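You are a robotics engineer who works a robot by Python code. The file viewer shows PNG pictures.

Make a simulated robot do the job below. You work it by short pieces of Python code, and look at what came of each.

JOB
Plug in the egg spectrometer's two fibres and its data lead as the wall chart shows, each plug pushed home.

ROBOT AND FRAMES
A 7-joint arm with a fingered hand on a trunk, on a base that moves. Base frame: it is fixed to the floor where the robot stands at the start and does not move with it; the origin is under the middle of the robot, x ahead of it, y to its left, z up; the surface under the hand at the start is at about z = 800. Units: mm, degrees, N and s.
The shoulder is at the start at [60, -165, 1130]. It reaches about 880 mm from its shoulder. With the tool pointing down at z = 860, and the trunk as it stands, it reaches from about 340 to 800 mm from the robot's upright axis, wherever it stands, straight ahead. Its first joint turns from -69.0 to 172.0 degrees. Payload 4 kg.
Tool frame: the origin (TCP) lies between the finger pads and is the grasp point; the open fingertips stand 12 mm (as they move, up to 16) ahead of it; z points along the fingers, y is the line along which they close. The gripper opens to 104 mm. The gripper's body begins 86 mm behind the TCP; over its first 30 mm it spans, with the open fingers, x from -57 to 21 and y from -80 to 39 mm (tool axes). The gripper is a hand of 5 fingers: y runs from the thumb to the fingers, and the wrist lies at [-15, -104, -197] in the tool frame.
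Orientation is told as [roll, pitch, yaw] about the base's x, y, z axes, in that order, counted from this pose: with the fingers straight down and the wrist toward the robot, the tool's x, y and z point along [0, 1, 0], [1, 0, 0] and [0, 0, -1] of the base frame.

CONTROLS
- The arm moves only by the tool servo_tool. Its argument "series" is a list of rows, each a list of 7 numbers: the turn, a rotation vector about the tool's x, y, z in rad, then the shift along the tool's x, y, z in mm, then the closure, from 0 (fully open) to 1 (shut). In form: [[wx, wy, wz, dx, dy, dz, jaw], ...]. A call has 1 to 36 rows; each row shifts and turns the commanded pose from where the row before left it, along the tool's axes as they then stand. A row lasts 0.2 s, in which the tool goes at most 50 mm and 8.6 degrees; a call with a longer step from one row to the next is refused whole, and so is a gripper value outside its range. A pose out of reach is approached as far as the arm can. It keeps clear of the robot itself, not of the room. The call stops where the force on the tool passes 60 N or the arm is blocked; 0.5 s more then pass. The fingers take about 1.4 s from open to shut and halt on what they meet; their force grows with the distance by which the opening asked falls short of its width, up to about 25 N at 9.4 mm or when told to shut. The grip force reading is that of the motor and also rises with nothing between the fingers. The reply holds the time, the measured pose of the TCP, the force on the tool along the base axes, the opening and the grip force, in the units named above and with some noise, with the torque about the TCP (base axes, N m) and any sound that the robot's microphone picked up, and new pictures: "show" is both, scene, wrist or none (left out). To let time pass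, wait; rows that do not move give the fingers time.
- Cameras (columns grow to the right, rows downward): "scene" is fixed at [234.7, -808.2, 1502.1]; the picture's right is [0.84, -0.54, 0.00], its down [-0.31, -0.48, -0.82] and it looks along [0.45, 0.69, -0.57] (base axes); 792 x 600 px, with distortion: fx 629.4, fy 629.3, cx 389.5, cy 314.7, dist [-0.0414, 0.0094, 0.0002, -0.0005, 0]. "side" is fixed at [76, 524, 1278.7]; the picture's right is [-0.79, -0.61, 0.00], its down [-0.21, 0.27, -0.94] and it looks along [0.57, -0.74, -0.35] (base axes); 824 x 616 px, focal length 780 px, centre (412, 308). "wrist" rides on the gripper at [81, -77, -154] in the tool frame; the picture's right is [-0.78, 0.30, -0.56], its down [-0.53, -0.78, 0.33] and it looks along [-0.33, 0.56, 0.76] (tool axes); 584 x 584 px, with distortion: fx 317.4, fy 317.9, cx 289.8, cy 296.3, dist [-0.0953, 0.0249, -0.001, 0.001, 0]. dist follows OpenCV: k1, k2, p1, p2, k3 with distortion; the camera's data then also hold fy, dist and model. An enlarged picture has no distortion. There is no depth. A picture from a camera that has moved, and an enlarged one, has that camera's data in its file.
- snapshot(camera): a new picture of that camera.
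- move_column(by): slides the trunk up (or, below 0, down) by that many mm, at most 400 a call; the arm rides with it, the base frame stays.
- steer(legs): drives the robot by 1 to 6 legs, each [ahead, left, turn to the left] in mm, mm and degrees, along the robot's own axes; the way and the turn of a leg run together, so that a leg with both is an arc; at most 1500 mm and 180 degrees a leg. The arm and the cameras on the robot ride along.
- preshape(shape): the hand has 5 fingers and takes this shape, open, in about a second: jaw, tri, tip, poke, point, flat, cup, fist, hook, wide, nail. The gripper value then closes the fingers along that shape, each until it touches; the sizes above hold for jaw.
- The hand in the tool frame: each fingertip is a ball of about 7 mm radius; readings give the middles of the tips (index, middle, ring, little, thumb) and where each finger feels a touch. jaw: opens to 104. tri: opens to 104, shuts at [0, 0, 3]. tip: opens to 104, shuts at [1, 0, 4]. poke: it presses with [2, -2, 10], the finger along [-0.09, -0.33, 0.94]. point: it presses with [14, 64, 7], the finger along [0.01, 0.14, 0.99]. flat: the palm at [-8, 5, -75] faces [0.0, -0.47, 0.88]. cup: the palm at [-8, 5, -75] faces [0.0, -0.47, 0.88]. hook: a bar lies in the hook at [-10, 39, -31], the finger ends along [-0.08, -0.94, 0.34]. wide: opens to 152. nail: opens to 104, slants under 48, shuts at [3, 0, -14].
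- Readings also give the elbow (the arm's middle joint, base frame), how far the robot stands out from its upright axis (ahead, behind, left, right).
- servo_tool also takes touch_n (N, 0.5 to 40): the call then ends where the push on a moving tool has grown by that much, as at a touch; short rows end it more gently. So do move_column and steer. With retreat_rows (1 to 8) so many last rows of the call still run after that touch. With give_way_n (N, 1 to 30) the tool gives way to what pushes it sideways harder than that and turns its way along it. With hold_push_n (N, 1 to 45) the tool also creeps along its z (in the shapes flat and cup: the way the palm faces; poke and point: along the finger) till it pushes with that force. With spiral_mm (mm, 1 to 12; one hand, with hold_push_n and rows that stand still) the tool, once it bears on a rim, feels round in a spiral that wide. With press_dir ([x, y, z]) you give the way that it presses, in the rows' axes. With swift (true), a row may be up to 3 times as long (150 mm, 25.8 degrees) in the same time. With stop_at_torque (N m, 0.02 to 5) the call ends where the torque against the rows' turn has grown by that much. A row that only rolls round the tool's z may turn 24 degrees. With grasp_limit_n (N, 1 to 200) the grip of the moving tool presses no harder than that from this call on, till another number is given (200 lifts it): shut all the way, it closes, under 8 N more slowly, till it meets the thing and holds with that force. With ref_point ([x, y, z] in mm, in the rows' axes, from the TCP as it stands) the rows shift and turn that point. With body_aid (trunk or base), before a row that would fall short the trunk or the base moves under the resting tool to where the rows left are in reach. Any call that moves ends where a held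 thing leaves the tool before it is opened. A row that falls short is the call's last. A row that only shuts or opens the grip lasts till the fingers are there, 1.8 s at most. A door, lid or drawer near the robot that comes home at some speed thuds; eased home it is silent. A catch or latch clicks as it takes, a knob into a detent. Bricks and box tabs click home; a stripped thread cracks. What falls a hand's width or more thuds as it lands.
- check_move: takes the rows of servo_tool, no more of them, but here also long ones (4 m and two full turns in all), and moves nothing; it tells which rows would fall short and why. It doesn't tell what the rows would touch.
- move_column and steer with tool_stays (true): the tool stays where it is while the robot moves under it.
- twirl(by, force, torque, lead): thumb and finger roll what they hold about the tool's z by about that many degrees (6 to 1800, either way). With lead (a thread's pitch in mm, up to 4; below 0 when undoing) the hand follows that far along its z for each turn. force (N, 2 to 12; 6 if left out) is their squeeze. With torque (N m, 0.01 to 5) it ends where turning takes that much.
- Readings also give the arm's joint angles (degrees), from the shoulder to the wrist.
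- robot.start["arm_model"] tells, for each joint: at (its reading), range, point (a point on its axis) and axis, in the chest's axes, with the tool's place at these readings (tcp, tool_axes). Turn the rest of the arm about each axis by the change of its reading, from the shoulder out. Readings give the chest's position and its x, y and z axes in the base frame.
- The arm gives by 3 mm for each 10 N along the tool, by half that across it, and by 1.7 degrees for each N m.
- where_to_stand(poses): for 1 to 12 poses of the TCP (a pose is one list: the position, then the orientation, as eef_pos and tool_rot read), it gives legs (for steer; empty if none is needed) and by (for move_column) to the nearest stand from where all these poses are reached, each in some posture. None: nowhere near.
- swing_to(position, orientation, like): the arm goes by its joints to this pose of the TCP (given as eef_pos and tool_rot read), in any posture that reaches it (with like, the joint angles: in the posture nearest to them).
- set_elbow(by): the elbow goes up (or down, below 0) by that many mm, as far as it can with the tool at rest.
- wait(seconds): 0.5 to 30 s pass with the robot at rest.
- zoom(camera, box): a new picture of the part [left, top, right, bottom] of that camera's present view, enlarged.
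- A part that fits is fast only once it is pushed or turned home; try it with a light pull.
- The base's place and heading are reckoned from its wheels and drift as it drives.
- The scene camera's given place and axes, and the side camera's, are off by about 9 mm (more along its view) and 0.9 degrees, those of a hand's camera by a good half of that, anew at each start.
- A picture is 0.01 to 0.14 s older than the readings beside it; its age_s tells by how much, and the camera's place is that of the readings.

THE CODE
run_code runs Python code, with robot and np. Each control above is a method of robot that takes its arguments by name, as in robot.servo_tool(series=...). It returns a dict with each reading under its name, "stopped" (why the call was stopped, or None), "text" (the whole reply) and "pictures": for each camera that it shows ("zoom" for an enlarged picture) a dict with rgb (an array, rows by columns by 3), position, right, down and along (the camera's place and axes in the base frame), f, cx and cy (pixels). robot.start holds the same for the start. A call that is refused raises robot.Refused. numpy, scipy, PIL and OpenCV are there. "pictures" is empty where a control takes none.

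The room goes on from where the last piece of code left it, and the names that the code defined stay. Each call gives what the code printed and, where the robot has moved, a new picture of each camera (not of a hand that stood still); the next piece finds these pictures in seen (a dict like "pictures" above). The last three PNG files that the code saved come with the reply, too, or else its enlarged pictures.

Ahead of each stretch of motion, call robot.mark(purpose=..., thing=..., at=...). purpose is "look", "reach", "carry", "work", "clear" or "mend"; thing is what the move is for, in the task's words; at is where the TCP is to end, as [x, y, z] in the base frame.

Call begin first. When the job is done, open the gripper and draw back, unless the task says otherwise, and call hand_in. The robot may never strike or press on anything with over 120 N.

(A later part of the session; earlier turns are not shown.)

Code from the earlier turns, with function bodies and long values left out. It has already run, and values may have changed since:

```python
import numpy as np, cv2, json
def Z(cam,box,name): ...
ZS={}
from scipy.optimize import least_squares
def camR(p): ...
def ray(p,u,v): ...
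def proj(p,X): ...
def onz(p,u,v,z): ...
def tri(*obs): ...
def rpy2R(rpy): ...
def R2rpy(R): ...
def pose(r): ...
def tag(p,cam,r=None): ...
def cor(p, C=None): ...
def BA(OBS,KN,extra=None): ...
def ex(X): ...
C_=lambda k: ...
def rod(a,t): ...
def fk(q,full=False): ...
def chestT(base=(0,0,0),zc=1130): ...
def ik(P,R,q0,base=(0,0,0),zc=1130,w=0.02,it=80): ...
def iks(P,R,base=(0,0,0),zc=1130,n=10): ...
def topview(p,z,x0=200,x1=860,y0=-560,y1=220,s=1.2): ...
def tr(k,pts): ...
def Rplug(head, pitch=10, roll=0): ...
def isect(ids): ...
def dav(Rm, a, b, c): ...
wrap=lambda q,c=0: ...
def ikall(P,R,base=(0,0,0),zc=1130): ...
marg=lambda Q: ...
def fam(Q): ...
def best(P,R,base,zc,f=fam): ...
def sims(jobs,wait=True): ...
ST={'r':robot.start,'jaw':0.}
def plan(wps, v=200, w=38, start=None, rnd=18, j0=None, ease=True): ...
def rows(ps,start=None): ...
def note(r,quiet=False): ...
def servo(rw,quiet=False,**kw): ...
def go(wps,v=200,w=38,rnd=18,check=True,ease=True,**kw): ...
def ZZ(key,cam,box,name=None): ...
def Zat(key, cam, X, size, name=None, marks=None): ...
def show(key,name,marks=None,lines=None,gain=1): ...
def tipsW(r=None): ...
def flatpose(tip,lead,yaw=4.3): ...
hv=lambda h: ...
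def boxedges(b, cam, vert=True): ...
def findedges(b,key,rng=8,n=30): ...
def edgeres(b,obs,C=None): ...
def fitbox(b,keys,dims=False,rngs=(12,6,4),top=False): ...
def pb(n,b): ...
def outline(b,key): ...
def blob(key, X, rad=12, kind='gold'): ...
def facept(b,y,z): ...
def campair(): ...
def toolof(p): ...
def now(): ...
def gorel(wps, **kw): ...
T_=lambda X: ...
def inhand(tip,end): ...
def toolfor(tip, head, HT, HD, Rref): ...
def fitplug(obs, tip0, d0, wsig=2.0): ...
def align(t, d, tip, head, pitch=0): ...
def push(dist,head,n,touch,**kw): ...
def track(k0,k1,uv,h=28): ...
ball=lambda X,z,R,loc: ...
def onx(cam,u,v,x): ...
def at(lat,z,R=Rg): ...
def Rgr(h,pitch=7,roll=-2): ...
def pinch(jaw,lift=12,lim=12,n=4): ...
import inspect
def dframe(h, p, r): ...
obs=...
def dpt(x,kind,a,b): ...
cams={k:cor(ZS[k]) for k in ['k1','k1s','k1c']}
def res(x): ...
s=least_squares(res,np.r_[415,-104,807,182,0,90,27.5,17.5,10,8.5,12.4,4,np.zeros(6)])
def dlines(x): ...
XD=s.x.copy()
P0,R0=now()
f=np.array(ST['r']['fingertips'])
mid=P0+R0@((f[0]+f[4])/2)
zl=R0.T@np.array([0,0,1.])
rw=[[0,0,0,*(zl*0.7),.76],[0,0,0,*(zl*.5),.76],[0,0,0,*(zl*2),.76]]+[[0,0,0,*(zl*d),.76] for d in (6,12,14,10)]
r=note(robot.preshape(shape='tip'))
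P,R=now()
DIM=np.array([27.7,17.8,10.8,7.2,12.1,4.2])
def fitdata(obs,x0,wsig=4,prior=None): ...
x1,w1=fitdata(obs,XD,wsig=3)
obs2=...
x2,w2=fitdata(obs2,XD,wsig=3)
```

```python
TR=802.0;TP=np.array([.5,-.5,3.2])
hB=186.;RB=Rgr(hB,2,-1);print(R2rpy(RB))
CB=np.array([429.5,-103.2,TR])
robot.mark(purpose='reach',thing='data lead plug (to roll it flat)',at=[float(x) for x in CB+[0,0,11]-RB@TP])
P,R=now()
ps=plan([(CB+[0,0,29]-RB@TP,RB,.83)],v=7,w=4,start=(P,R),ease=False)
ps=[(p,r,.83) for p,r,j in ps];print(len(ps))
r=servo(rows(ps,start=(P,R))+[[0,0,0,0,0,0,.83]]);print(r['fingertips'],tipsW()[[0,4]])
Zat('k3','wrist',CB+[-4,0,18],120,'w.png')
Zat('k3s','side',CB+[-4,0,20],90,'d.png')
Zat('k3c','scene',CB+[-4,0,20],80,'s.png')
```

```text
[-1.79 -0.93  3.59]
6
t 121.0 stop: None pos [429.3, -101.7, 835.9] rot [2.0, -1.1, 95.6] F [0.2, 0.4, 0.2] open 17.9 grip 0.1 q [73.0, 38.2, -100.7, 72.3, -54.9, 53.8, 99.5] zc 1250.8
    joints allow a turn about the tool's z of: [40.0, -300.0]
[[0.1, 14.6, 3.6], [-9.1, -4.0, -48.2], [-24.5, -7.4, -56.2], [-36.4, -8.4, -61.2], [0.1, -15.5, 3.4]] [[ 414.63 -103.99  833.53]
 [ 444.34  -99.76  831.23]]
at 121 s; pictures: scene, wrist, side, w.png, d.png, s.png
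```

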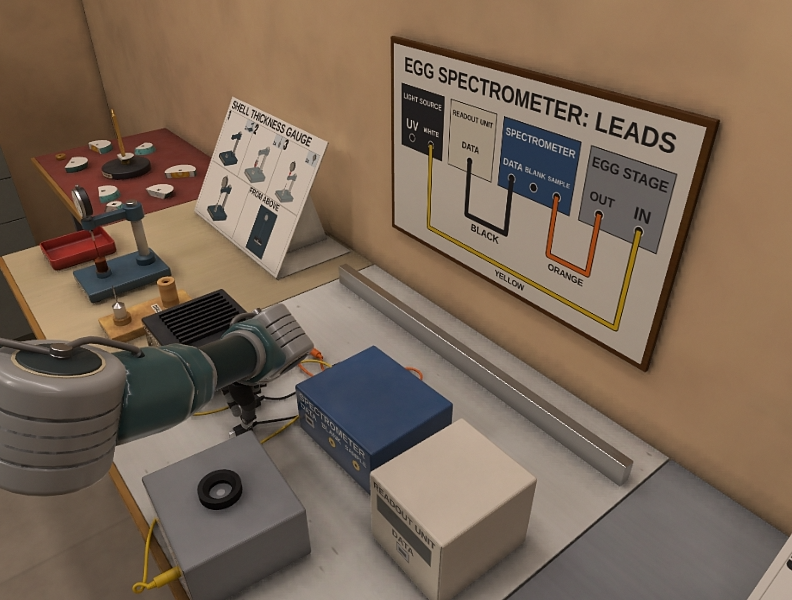

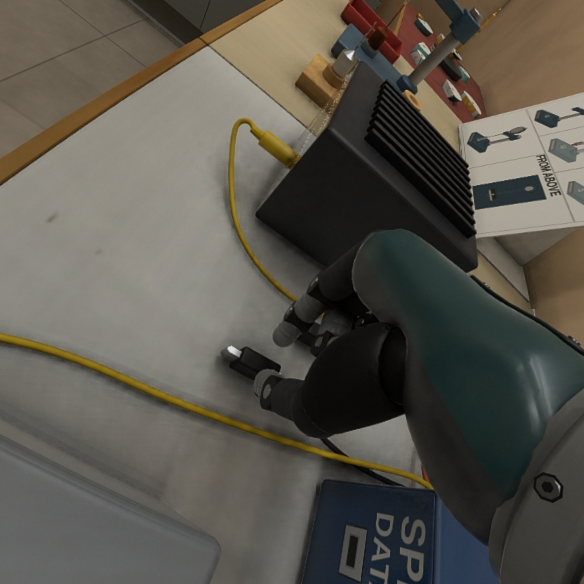

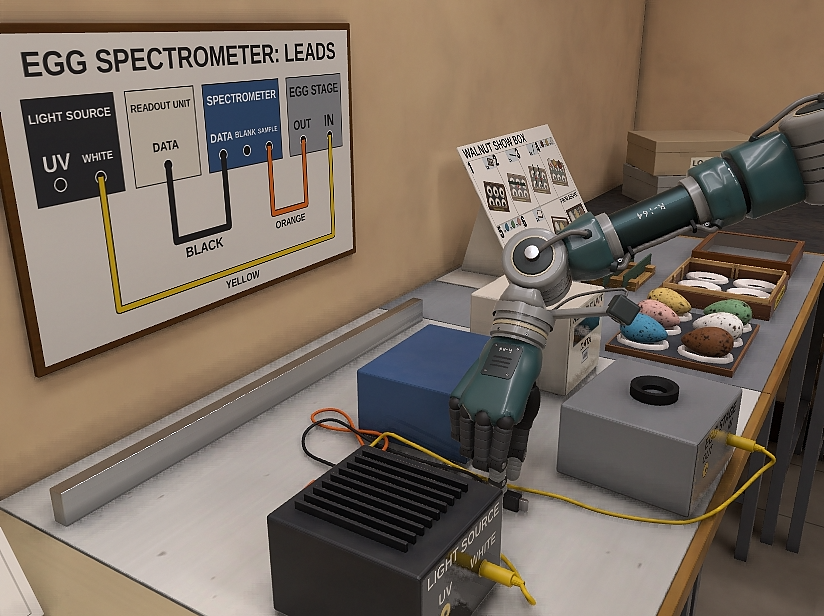

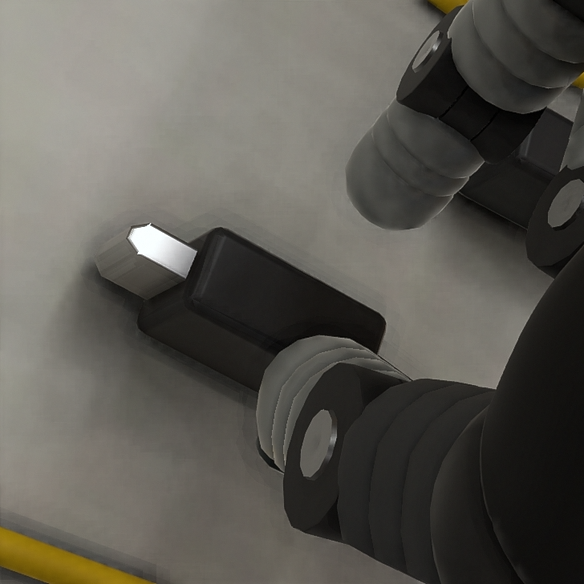

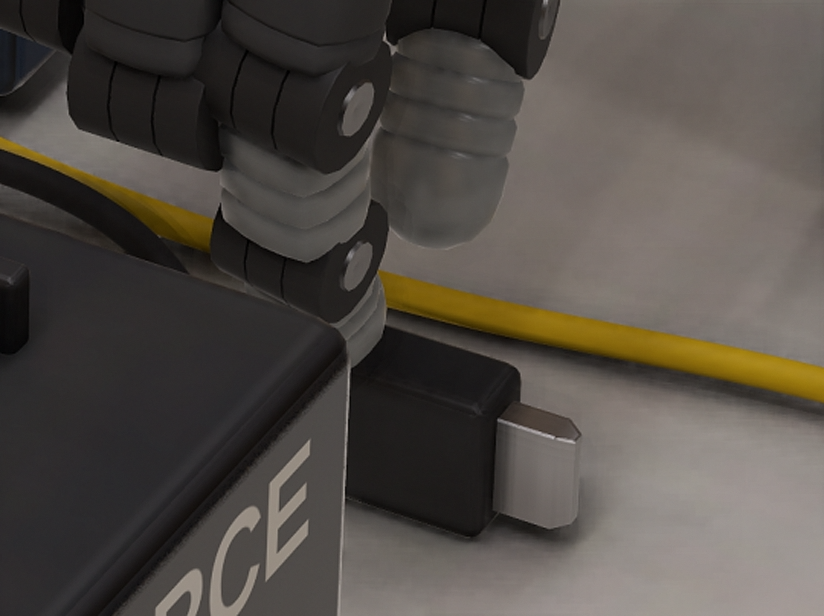

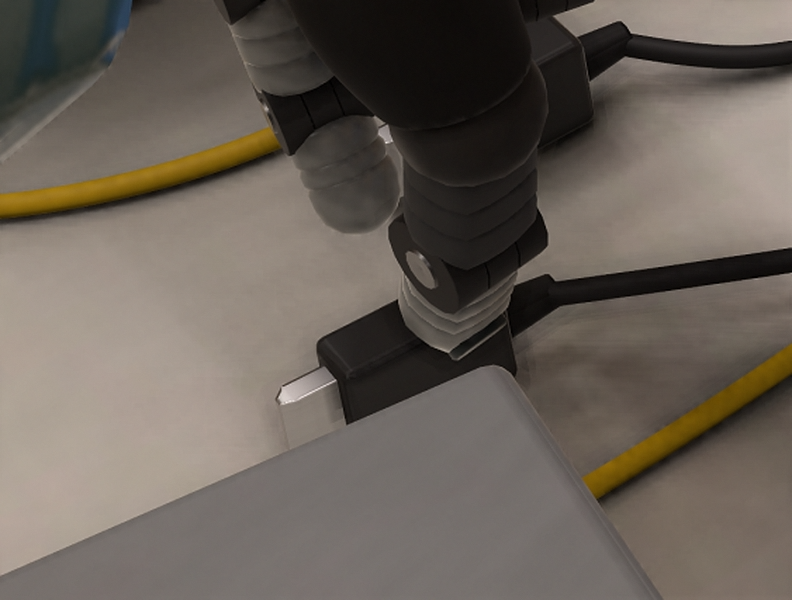

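```python
import types
names=set()
for k,v in list(globals().items()):
    if isinstance(v,types.FunctionType) and v.__module__==note.__module__:
        def allnames(co):
            o=set(co.co_names)
            for c_ in co.co_consts:
                if isinstance(c_,types.CodeType): o|=allnames(c_)
            return o
        g=[n for n in allnames(v.__code__) if n in globals() and not callable(globals()[n]) and not isinstance(globals()[n],types.ModuleType)]
        if g: print(k,g,end='; ')
R0=np.array([[0,1,0],[1,0,0],[0,0,-1.]]).T
print();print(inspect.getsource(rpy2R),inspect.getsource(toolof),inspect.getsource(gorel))
print(R2rpy(RB),tipsW()[[0,4]])
```

```text
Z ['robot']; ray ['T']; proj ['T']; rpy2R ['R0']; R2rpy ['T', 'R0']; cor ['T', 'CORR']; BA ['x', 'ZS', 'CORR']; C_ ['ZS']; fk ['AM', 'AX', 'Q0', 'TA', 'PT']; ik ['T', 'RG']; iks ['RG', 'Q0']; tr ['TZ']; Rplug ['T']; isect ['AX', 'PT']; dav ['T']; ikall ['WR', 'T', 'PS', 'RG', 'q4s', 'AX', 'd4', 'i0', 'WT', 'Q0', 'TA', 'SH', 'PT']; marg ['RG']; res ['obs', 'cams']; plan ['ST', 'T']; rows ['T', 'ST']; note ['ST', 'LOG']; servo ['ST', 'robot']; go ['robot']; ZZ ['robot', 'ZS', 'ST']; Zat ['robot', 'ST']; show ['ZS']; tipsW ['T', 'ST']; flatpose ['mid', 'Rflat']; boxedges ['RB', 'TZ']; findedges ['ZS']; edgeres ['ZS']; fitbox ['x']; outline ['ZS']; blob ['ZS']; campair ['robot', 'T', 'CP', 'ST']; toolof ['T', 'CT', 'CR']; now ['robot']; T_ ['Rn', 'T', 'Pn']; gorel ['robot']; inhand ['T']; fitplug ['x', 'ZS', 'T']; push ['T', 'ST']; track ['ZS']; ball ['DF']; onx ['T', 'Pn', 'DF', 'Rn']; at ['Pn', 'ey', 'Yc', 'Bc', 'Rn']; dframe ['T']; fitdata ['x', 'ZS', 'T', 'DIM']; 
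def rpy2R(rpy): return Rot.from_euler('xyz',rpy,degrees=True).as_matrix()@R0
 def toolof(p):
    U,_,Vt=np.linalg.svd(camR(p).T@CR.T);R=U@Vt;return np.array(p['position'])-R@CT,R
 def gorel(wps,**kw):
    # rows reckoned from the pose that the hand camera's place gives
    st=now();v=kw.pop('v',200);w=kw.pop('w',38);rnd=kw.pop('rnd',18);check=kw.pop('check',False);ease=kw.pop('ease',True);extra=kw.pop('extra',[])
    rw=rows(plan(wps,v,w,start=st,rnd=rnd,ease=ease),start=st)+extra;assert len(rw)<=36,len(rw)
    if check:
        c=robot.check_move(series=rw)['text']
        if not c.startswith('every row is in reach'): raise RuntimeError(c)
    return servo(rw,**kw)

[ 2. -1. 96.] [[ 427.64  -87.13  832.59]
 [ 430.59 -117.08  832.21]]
at 121 s; pictures: none, as the robot has not moved
```

```python
RGB2=Rgr(hB,2,-1)
def circ(key,pts):
    pts=np.array(pts,float);A=np.c_[2*pts,np.ones(len(pts))];s_=np.linalg.lstsq(A,(pts**2).sum(1),rcond=None)[0];return s_[:2],np.sqrt(s_[2]+s_[0]**2+s_[1]**2)
Ps=[now() for _ in range(6)];Pn_=np.mean([p[0] for p in Ps],0);Rn_=Ps[0][1];print([p[0].round(1) for p in Ps])
fi=np.array([0.1,14.8,3.5]);ft=np.array([0.1,-15.6,3.2])
Ti,Tt=Pn_+Rn_@fi,Pn_+Rn_@ft
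cs=circ('k3s',[(385,218),(405,238),(440,247),(475,236),(497,210)]);cc=circ('k3c',[(313,205),(330,225),(358,234),(385,226),(399,208)]);cw=circ('k3',[(346,180),(356,210),(380,227),(405,230),(430,220),(352,155)])
print(cs,cc,cw)
def rs(d): return np.r_[proj(cor(ZS['k3s']),Tt+d)[0]-cs[0],proj(cor(ZS['k3c']),Ti+d)[0]-cc[0]]
s_=least_squares(rs,[0,0,0]);print('camera - reading',s_.x,s_.fun,Ti+s_.x,Tt+s_.x)
print('wrist: index predicted',proj(cor(ZS['k3']),Ti),'raw',proj(ZS['k3'],Ti))
DOFF=s_.x.copy()
Fp=dframe(*x2[3:6]);print('tips in plug axes (a,w,t)',Fp.T@(Ti+DOFF-x2[:3]),Fp.T@(Tt+DOFF-x2[:3]))
```

```text
[array([ 429.7, -101.5,  836.1]), array([ 429.7, -101.5,  836.1]), array([ 429.7, -101.5,  836.1]), array([ 429.7, -101.5,  836.1]), array([ 429.7, -101.5,  836.1]), array([ 429.7, -101.5,  836.1])]
(array([438.69, 182.98]), np.float64(64.23714303721697)) (array([357.13, 186.75]), np.float64(47.40443504768336)) (array([398.04, 178.69]), np.float64(51.970438550168694))
camera - reading [-1.23  1.97 -1.12] [-1.71 -1.14 -1.8   2.05] [426.82 -84.79 831.8 ] [ 429.79 -115.04  831.49]
wrist: index predicted [[408.98 171.54]] raw [[445.3  172.48]]
tips in plug axes (a,w,t) [-15.73  24.3   15.89] [-15.25  23.73 -14.5 ]
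at 121 s; pictures: none, as the robot has not moved
```

```python
import linecache,re
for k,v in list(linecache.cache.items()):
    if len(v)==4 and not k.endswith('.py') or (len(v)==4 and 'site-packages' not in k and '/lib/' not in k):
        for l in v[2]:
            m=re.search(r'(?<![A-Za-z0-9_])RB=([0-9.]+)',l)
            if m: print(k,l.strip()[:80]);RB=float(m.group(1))
if not isinstance(RB,float): RB=3.0
P,R=now();ea=hv(186.3);ey_=np.cross([0,0,-1.],ea)
r=gorel([(P-1.5*ea-.7*ey_+[0,0,-19.5],RGB2,.83)],v=30)
r=servo([[0,0,0,0,0,0,.83]]*5,hold_push_n=2);print(r['touch'] if 'touch' in r else None,r['fingertips'],now()[0])
Zat('k4','wrist',CB+[-4,0,9],110,'w.png')
Zat('k4s','side',CB+[-4,0,12],80,'d.png')
Zat('k4c','scene',CB+[-4,0,12],70,'s.png')
```

```text
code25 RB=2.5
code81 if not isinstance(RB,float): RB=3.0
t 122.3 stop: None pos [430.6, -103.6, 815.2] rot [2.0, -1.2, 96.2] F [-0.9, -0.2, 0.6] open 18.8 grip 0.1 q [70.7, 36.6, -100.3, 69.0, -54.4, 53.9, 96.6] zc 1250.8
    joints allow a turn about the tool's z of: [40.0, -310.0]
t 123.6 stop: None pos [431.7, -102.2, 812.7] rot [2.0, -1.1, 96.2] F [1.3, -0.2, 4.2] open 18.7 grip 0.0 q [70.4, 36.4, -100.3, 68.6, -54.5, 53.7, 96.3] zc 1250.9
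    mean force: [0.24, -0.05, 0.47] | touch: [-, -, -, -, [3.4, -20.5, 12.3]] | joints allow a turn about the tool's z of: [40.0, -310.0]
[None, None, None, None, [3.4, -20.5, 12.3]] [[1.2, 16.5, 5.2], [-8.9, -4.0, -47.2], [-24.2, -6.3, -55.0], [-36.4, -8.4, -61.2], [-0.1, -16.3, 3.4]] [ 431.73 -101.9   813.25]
at 124 s; pictures: scene, wrist, side, w.png, d.png, s.png
```

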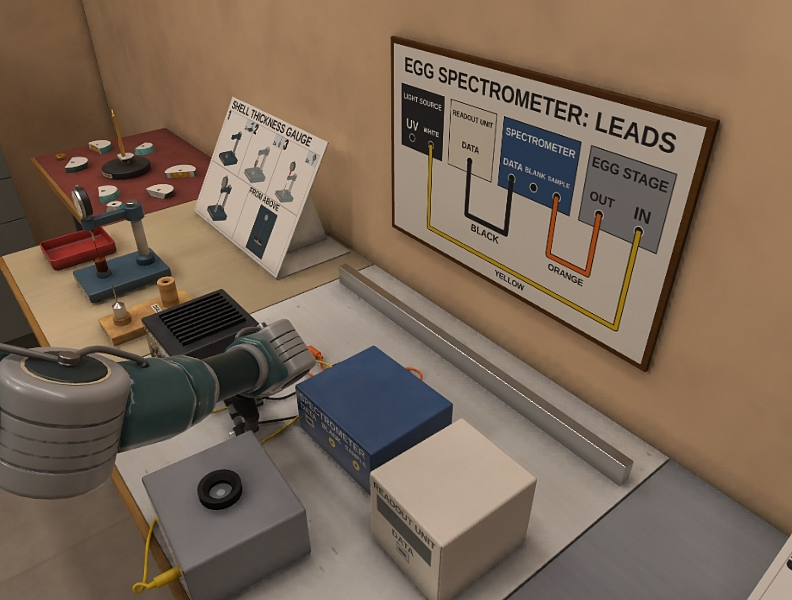

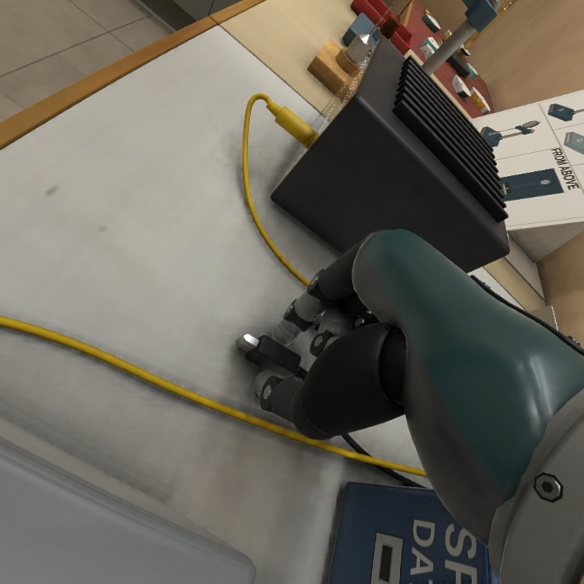

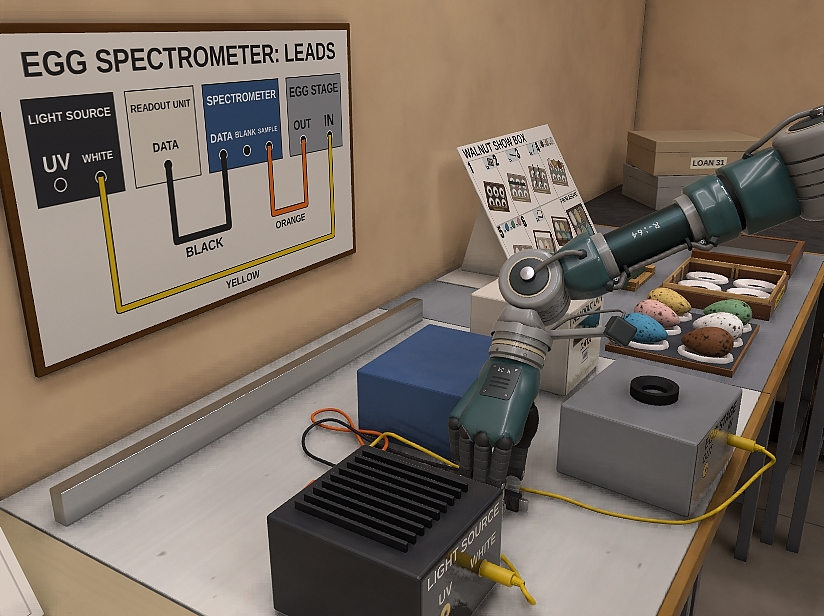

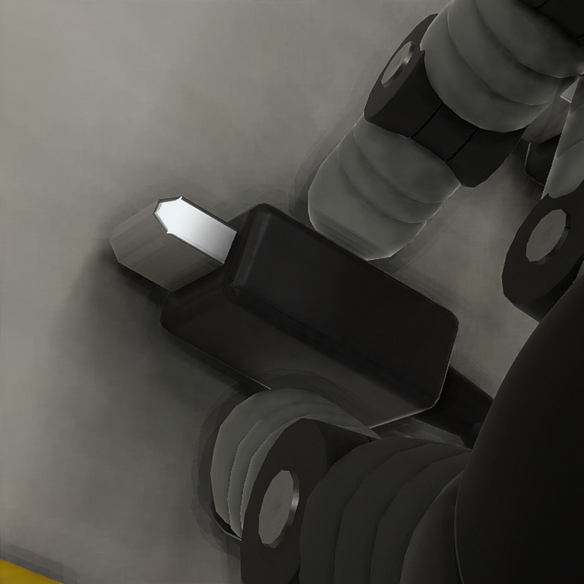

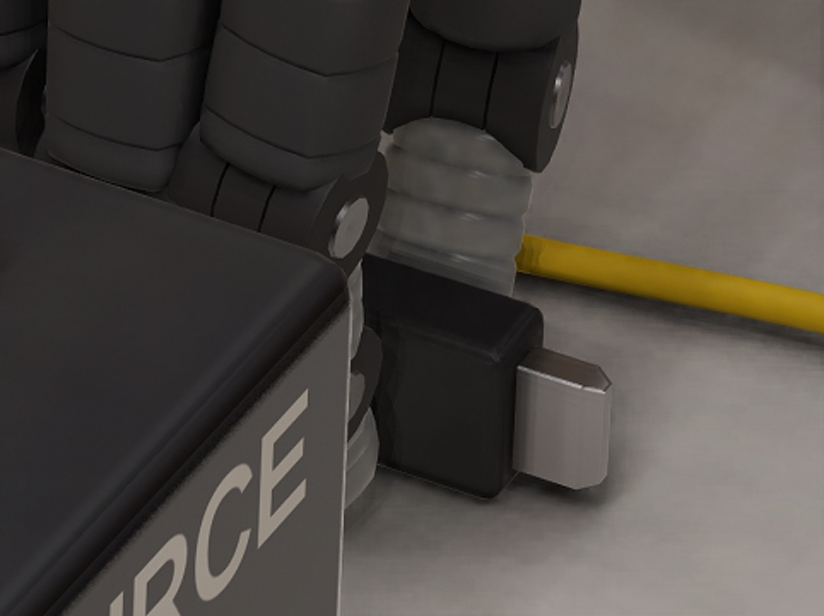

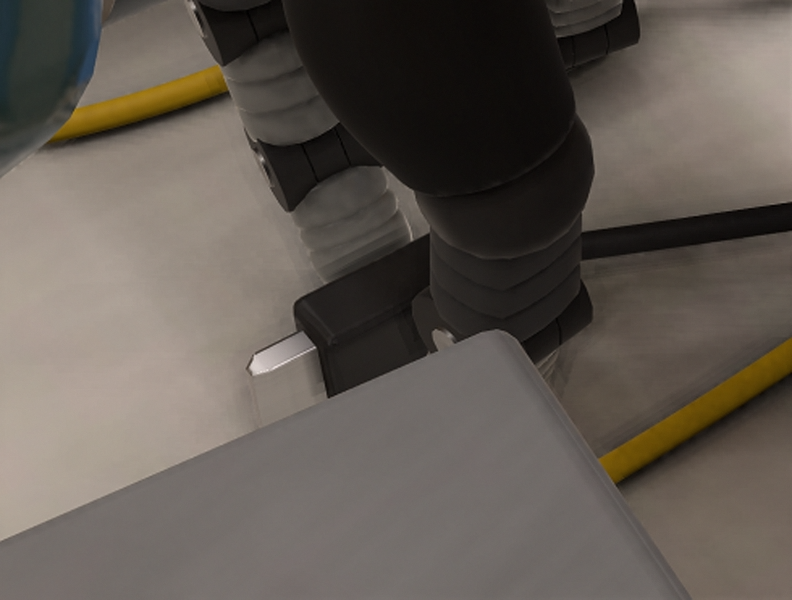

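```python
print('B1 shell',onz(cor(ZS['k2']),525,65,817.5)-w2)
PT0,RT0=now();ez=np.array([0,0,1.])
cur=np.array([21.1,8.7])
def arc(path,jaw=.83,**kw):
    global cur
    rw=[]
    for p in path:
        p=np.array(p,float);d=p-cur;cur=p
        rw.append([0,0,0,*(RT0.T@(-d[0]*ey_+d[1]*ez)),jaw])
    return servo(rw,**kw)
robot.mark(purpose='work',thing='data lead plug (roll it flat)',at=[float(x) for x in PT0+21.6*ey_+9*ez])
r=arc([(20.3,10.8),(18,11.9),(16.2,13.2),(14.5,14.4),(12.8,15.4),(11.1,16.2),(9.4,16.8),(7.8,17.3),(6.1,17.6),(4.5,17.8),(3,17.9),(1.5,17.8),(0,17.6)])
print(r['fingertips'],(now()[0]-PT0)@np.array([ea,ey_,ez]).T)
Zat('k5','wrist',CB+[-6,14,7],110,'w.png')
Zat('k5s','side',CB+[-4,14,12],80,'d.png')
Zat('k5c','scene',CB+[-4,14,10],70,'s.png')
```

```text
B1 shell [439.64 -57.01 814.74]
t 126.5 stop: None pos [426.5, -81.3, 821.4] rot [2.0, -1.1, 96.2] F [-0.1, -0.8, -0.6] open 18.7 grip 0.1 q [71.6, 35.5, -101.0, 71.2, -55.6, 52.2, 99.9] zc 1250.8
    joints allow a turn about the tool's z of: [30.0, -310.0]
[[1.2, 16.5, 5.2], [-8.9, -4.0, -47.2], [-24.2, -6.3, -55.0], [-36.4, -8.4, -61.2], [-0.1, -16.3, 3.4]] [ 2.15 19.55  7.11]
at 127 s; pictures: scene, wrist, side, w.png, d.png, s.png
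```

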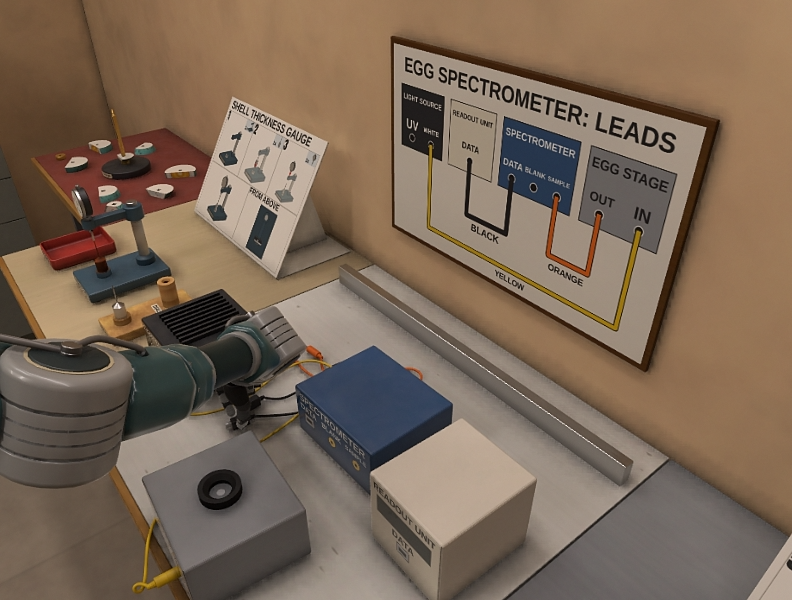

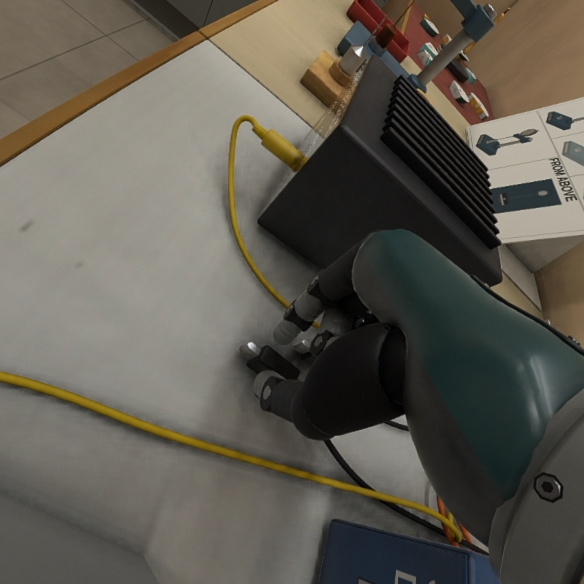

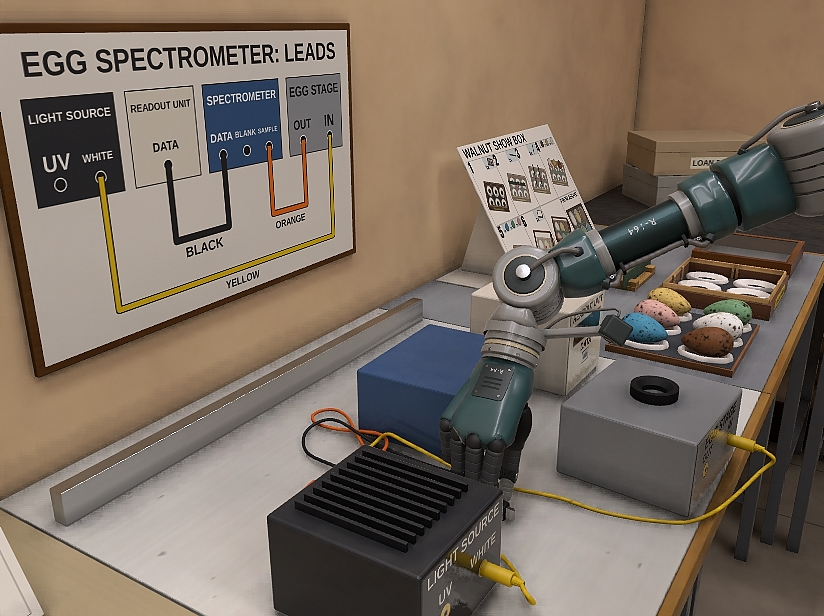

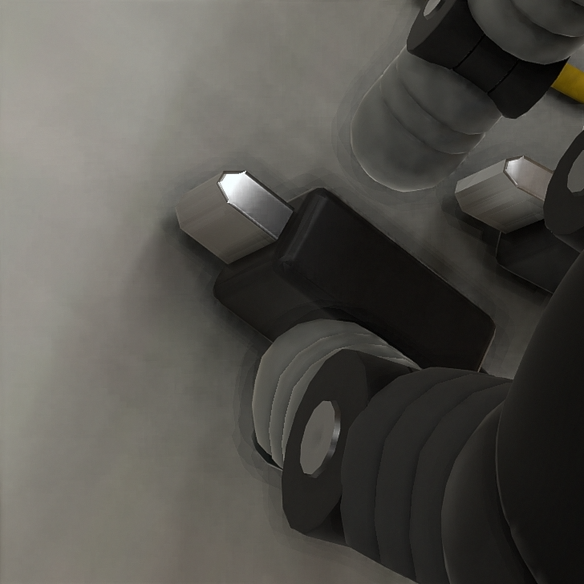

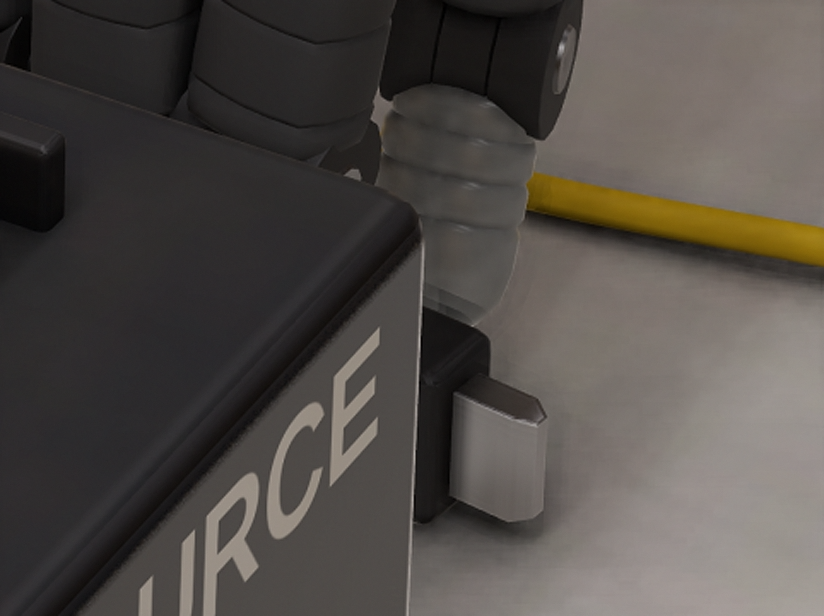

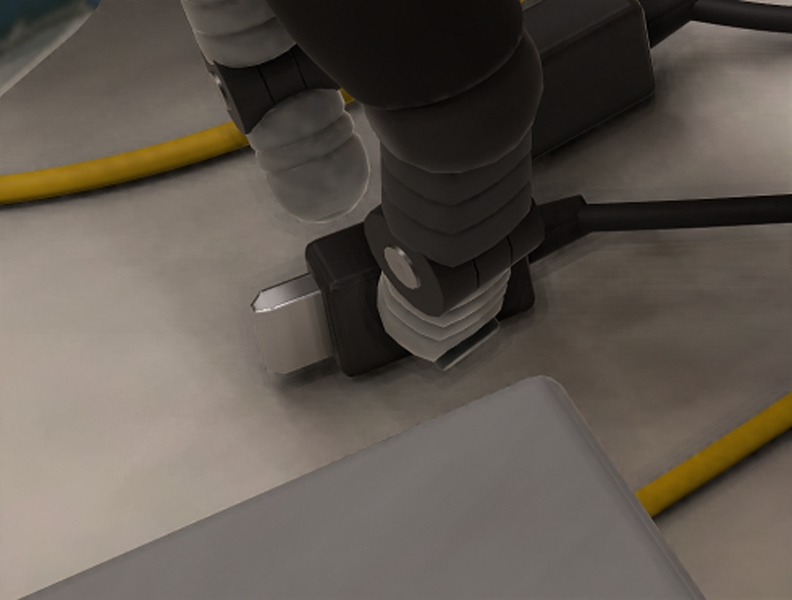

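```python
obs3=[('k5s','s0',1,1,453,392),('k5s','s0',1,-1,480,373),('k5s','s0',-1,1,449,496),('k5s','s1',1,1,513,420),('k5s','s1',1,-1,538,398),('k5s','s1',-1,1,507,521),
('k5c','s0',1,1,310,272),('k5c','s0',1,-1,319,290),('k5c','s0',-1,-1,333,357),('k5c','s1',1,1,260,291),('k5c','s1',1,-1,269,310),('k5c','s1',-1,-1,281,374),
('k5','s0',1,-1,275,239),('k5','s0',1,1,294,209),('k5','s0',-1,-1,227,266),('k5','s1',1,-1,227,201),('k5','s1',1,1,246,171),('k5','s1',-1,-1,182,230),
('k5','b0',1,1,319,183),('k5','b0',1,-1,283,265),('k5','b1',1,1,498,325),('k5c','b0',1,1,303,244),('k5c','b0',-1,-1,345,380),('k5c','b1',-1,-1,538,305)]
x3,w3=fitdata(obs3,np.r_[412,-83,808,172,0,95],wsig=3)
show('k5','w.png',lines=[l+w3 for l in dlines(x3)],gain=1.6);show('k5c','s.png',lines=dlines(x3),gain=1.6)
print(x3[:3]-17*dframe(*x3[3:6])[:,0],dframe(*x3[3:6]))
P,R=now();Fp=dframe(*x3[3:6]);print('thumb',P+R@ft+DOFF,Fp.T@(P+R@ft+DOFF-x3[:3]))
```

```text
shoulder [415.59 -81.05 807.98] head,pitch,roll [176.98  -0.28  90.97] +- [0.07 0.11 0.09 0.62 0.47 0.73] wrist shift [ 0.94 -5.84  0.95] rms 0.83 max 1.9
[432.57 -81.95 808.06] [[-1.   -0.    0.05]
 [ 0.05  0.02  1.  ]
 [-0.    1.   -0.02]]
thumb [427.67 -96.19 815.74] [-12.9    7.45 -14.61]
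at 127 s; pictures: w.png, s.png
```

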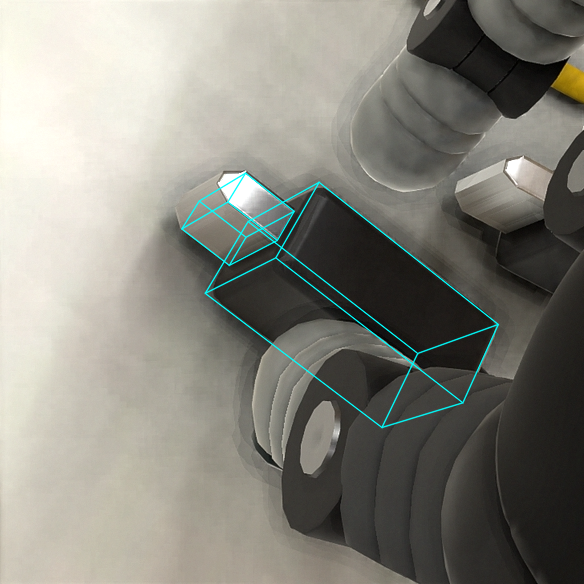

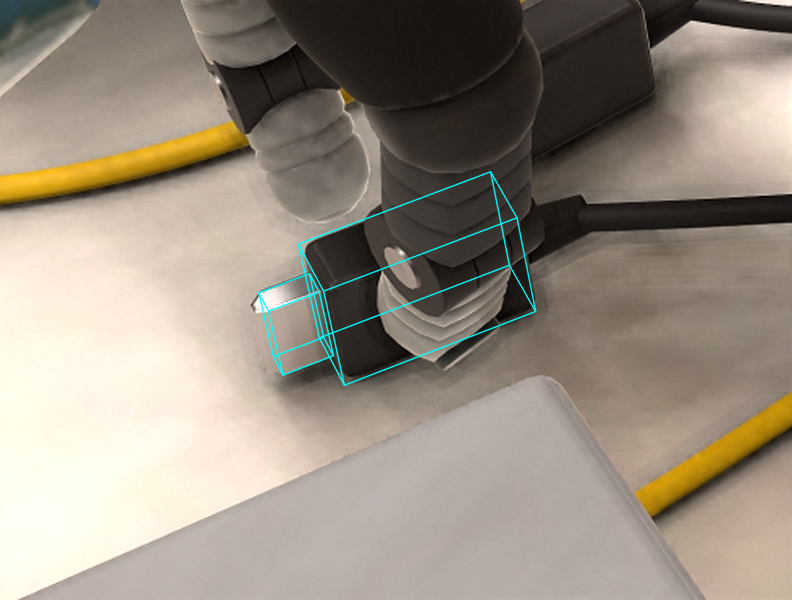

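```python
PT1,RT0=now()
cur=np.array([-24.6,17.3])
robot.mark(purpose='work',thing='data lead plug (roll it flat)',at=[float(x) for x in PT1-25.6*ey_+2*ez])
ey_=-ey_;cur[0]=24.6   # y now counts toward the index
r=arc([(22.5,15.5),(19.8,14.3),(17.7,15),(15.7,16.3),(13.7,17.4),(11.7,18.2),(9.6,18.8),(7.6,19.2),(5.7,19.4),(3.8,19.5),(1.9,19.5),(.3,19.4),(-1,19.3)])
ey_=-ey_
print(r['fingertips'],(now()[0]-PT1)@np.array([ea,ey_,ez]).T)
Zat('k6','wrist',CB+[-6,0,7],110,'w.png')
Zat('k6s','side',CB+[-4,0,12],80,'d.png')
Zat('k6c','scene',CB+[-4,0,10],70,'s.png')
```

```text
t 129.3 stop: None pos [432.1, -105.6, 822.4] rot [2.0, -1.2, 96.2] F [-0.4, 0.6, 0.4] open 19.2 grip 0.1 q [71.4, 37.4, -100.1, 69.7, -54.6, 54.5, 97.0] zc 1250.8
    touch: [[1.3, 12.3, 9.4], -, -, -, -] | joints allow a turn about the tool's z of: [40.0, -300.0]
[[1.2, 16.5, 5.2], [-8.9, -4.0, -47.2], [-24.2, -6.3, -55.0], [-36.4, -8.4, -61.2], [-0.1, -16.3, 3.4]] [ -2.01 -23.92   3.11]
at 130 s; pictures: scene, wrist, side, w.png, d.png, s.png
```

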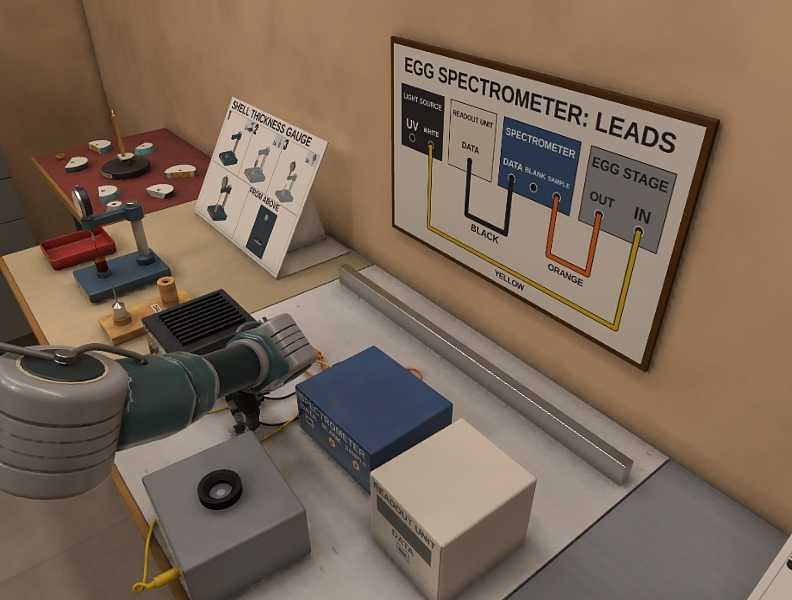

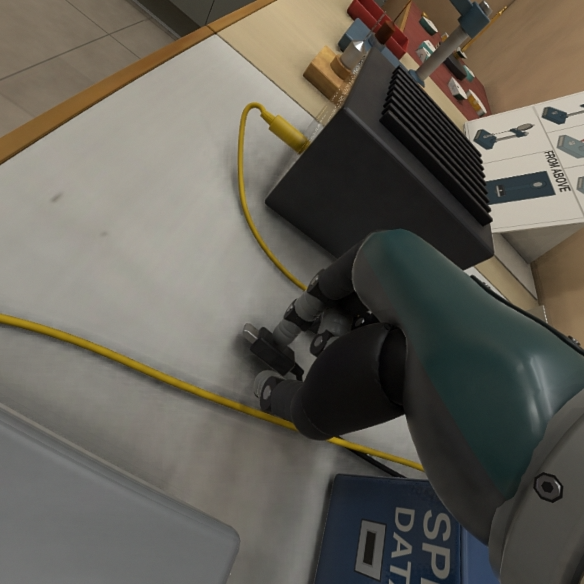

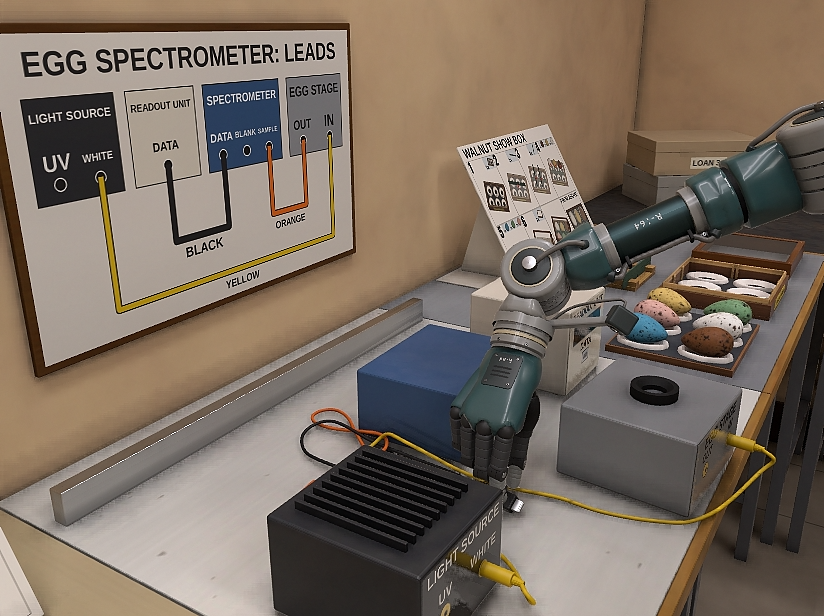

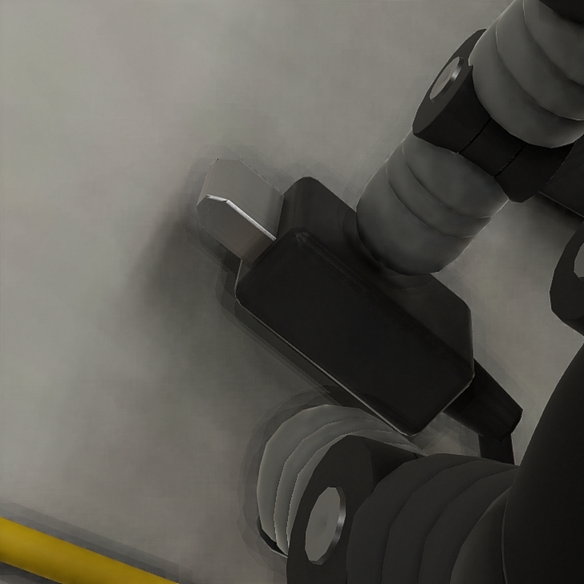

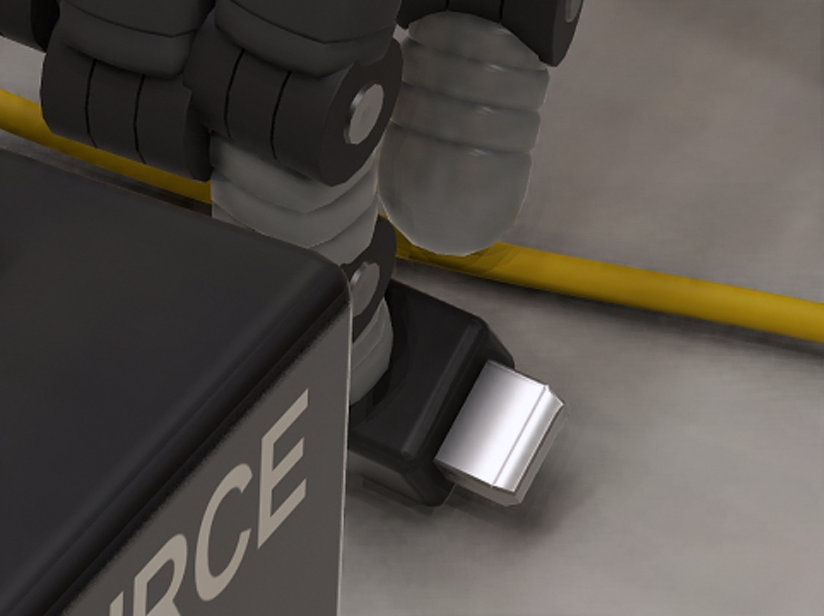

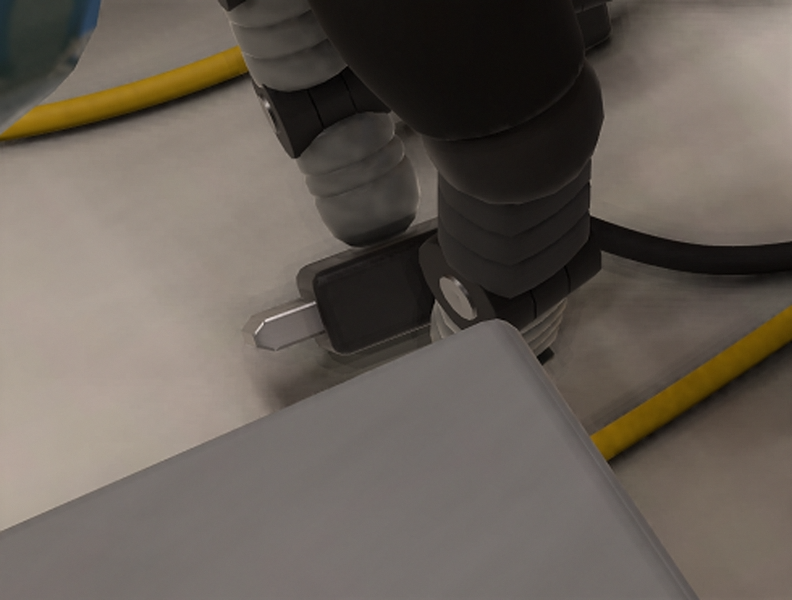

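```python
obs4=[('k6s','s0',1,1,488,360),('k6s','s0',-1,1,436,457),('k6s','s1',1,1,546,385),('k6s','s1',-1,1,491,487),
('k6c','s0',1,1,316,303),('k6c','s0',1,-1,325,334),('k6c','s1',1,1,265,322),('k6c','s1',1,-1,274,351),
('k6','s0',1,1,276,239),('k6','s0',1,-1,246,262),('k6','s0',-1,1,283,197),('k6','s1',1,1,227,201),('k6','s1',1,-1,198,222),('k6','s1',-1,1,237,160),
('k6','b0',1,1,298,228),('k6','b0',1,-1,232,296),('k6','b1',1,-1,415,440),('k6','b1',1,1,477,375),('k6','b0',-1,1,305,171)]
x4,w4=fitdata(obs4,np.r_[414,-95,808,172,0,38],wsig=3)
show('k6','w.png',lines=[l+w4 for l in dlines(x4)],gain=1.6);show('k6s','d.png',lines=dlines(x4),gain=1.6)
def tipsfit(kside,kscene,ps,pc):
    P,R=now();Ti,Tt=P+R@fi,P+R@ft
    cs=circ(kside,ps);cc=circ(kscene,pc)
    s_=least_squares(lambda d:np.r_[proj(cor(ZS[kside]),Tt+d)[0]-cs[0],proj(cor(ZS[kscene]),Ti+d)[0]-cc[0]],[0,0,0]);print('r px',cs[1],cc[1],'off',s_.x,s_.fun);return Ti+s_.x,Tt+s_.x
fi=np.array([.5,15.6,3.8]);ft=np.array([0,-16,3.2])
Ti,Tt=tipsfit('k6s','k6c',[(381,195),(397,228),(425,249),(460,255),(495,243),(518,215)],[(318,215),(335,238),(362,247),(395,240),(415,218)])
Fp=dframe(*x4[3:6]);print(Fp.T@(Ti-x4[:3]),Fp.T@(Tt-x4[:3]))
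O_=x4[:3]+Fp@[-15,-8.9,-5.4];eh=hv(x4[3]);el=np.cross([0,0,-1.],eh)
print('pivot',O_,'index',(Ti-O_)@np.array([eh,el,ez]).T,'thumb',(Tt-O_)@np.array([eh,el,ez]).T)
```

```text
shoulder [415.43 -95.83 809.27] head,pitch,roll [176.14  -0.63  38.99] +- [0.1  0.17 0.12 0.5  0.7  0.89] wrist shift [ 0.34 -4.94  3.38] rms 0.92 max 2.1
r px 73.08264177216658 53.435861143364455 off [-2.2   2.78 -1.06] [-1.31 -0.86 -1.35  1.51]
[-11.66  -0.73  12.88] [-17.69  23.29  -6.76]
pivot [430.74 -93.34 799.64] index [ 3.55  5.15 19.31] thumb [ -2.48 -25.88  19.23]
at 130 s; pictures: w.png, d.png
```

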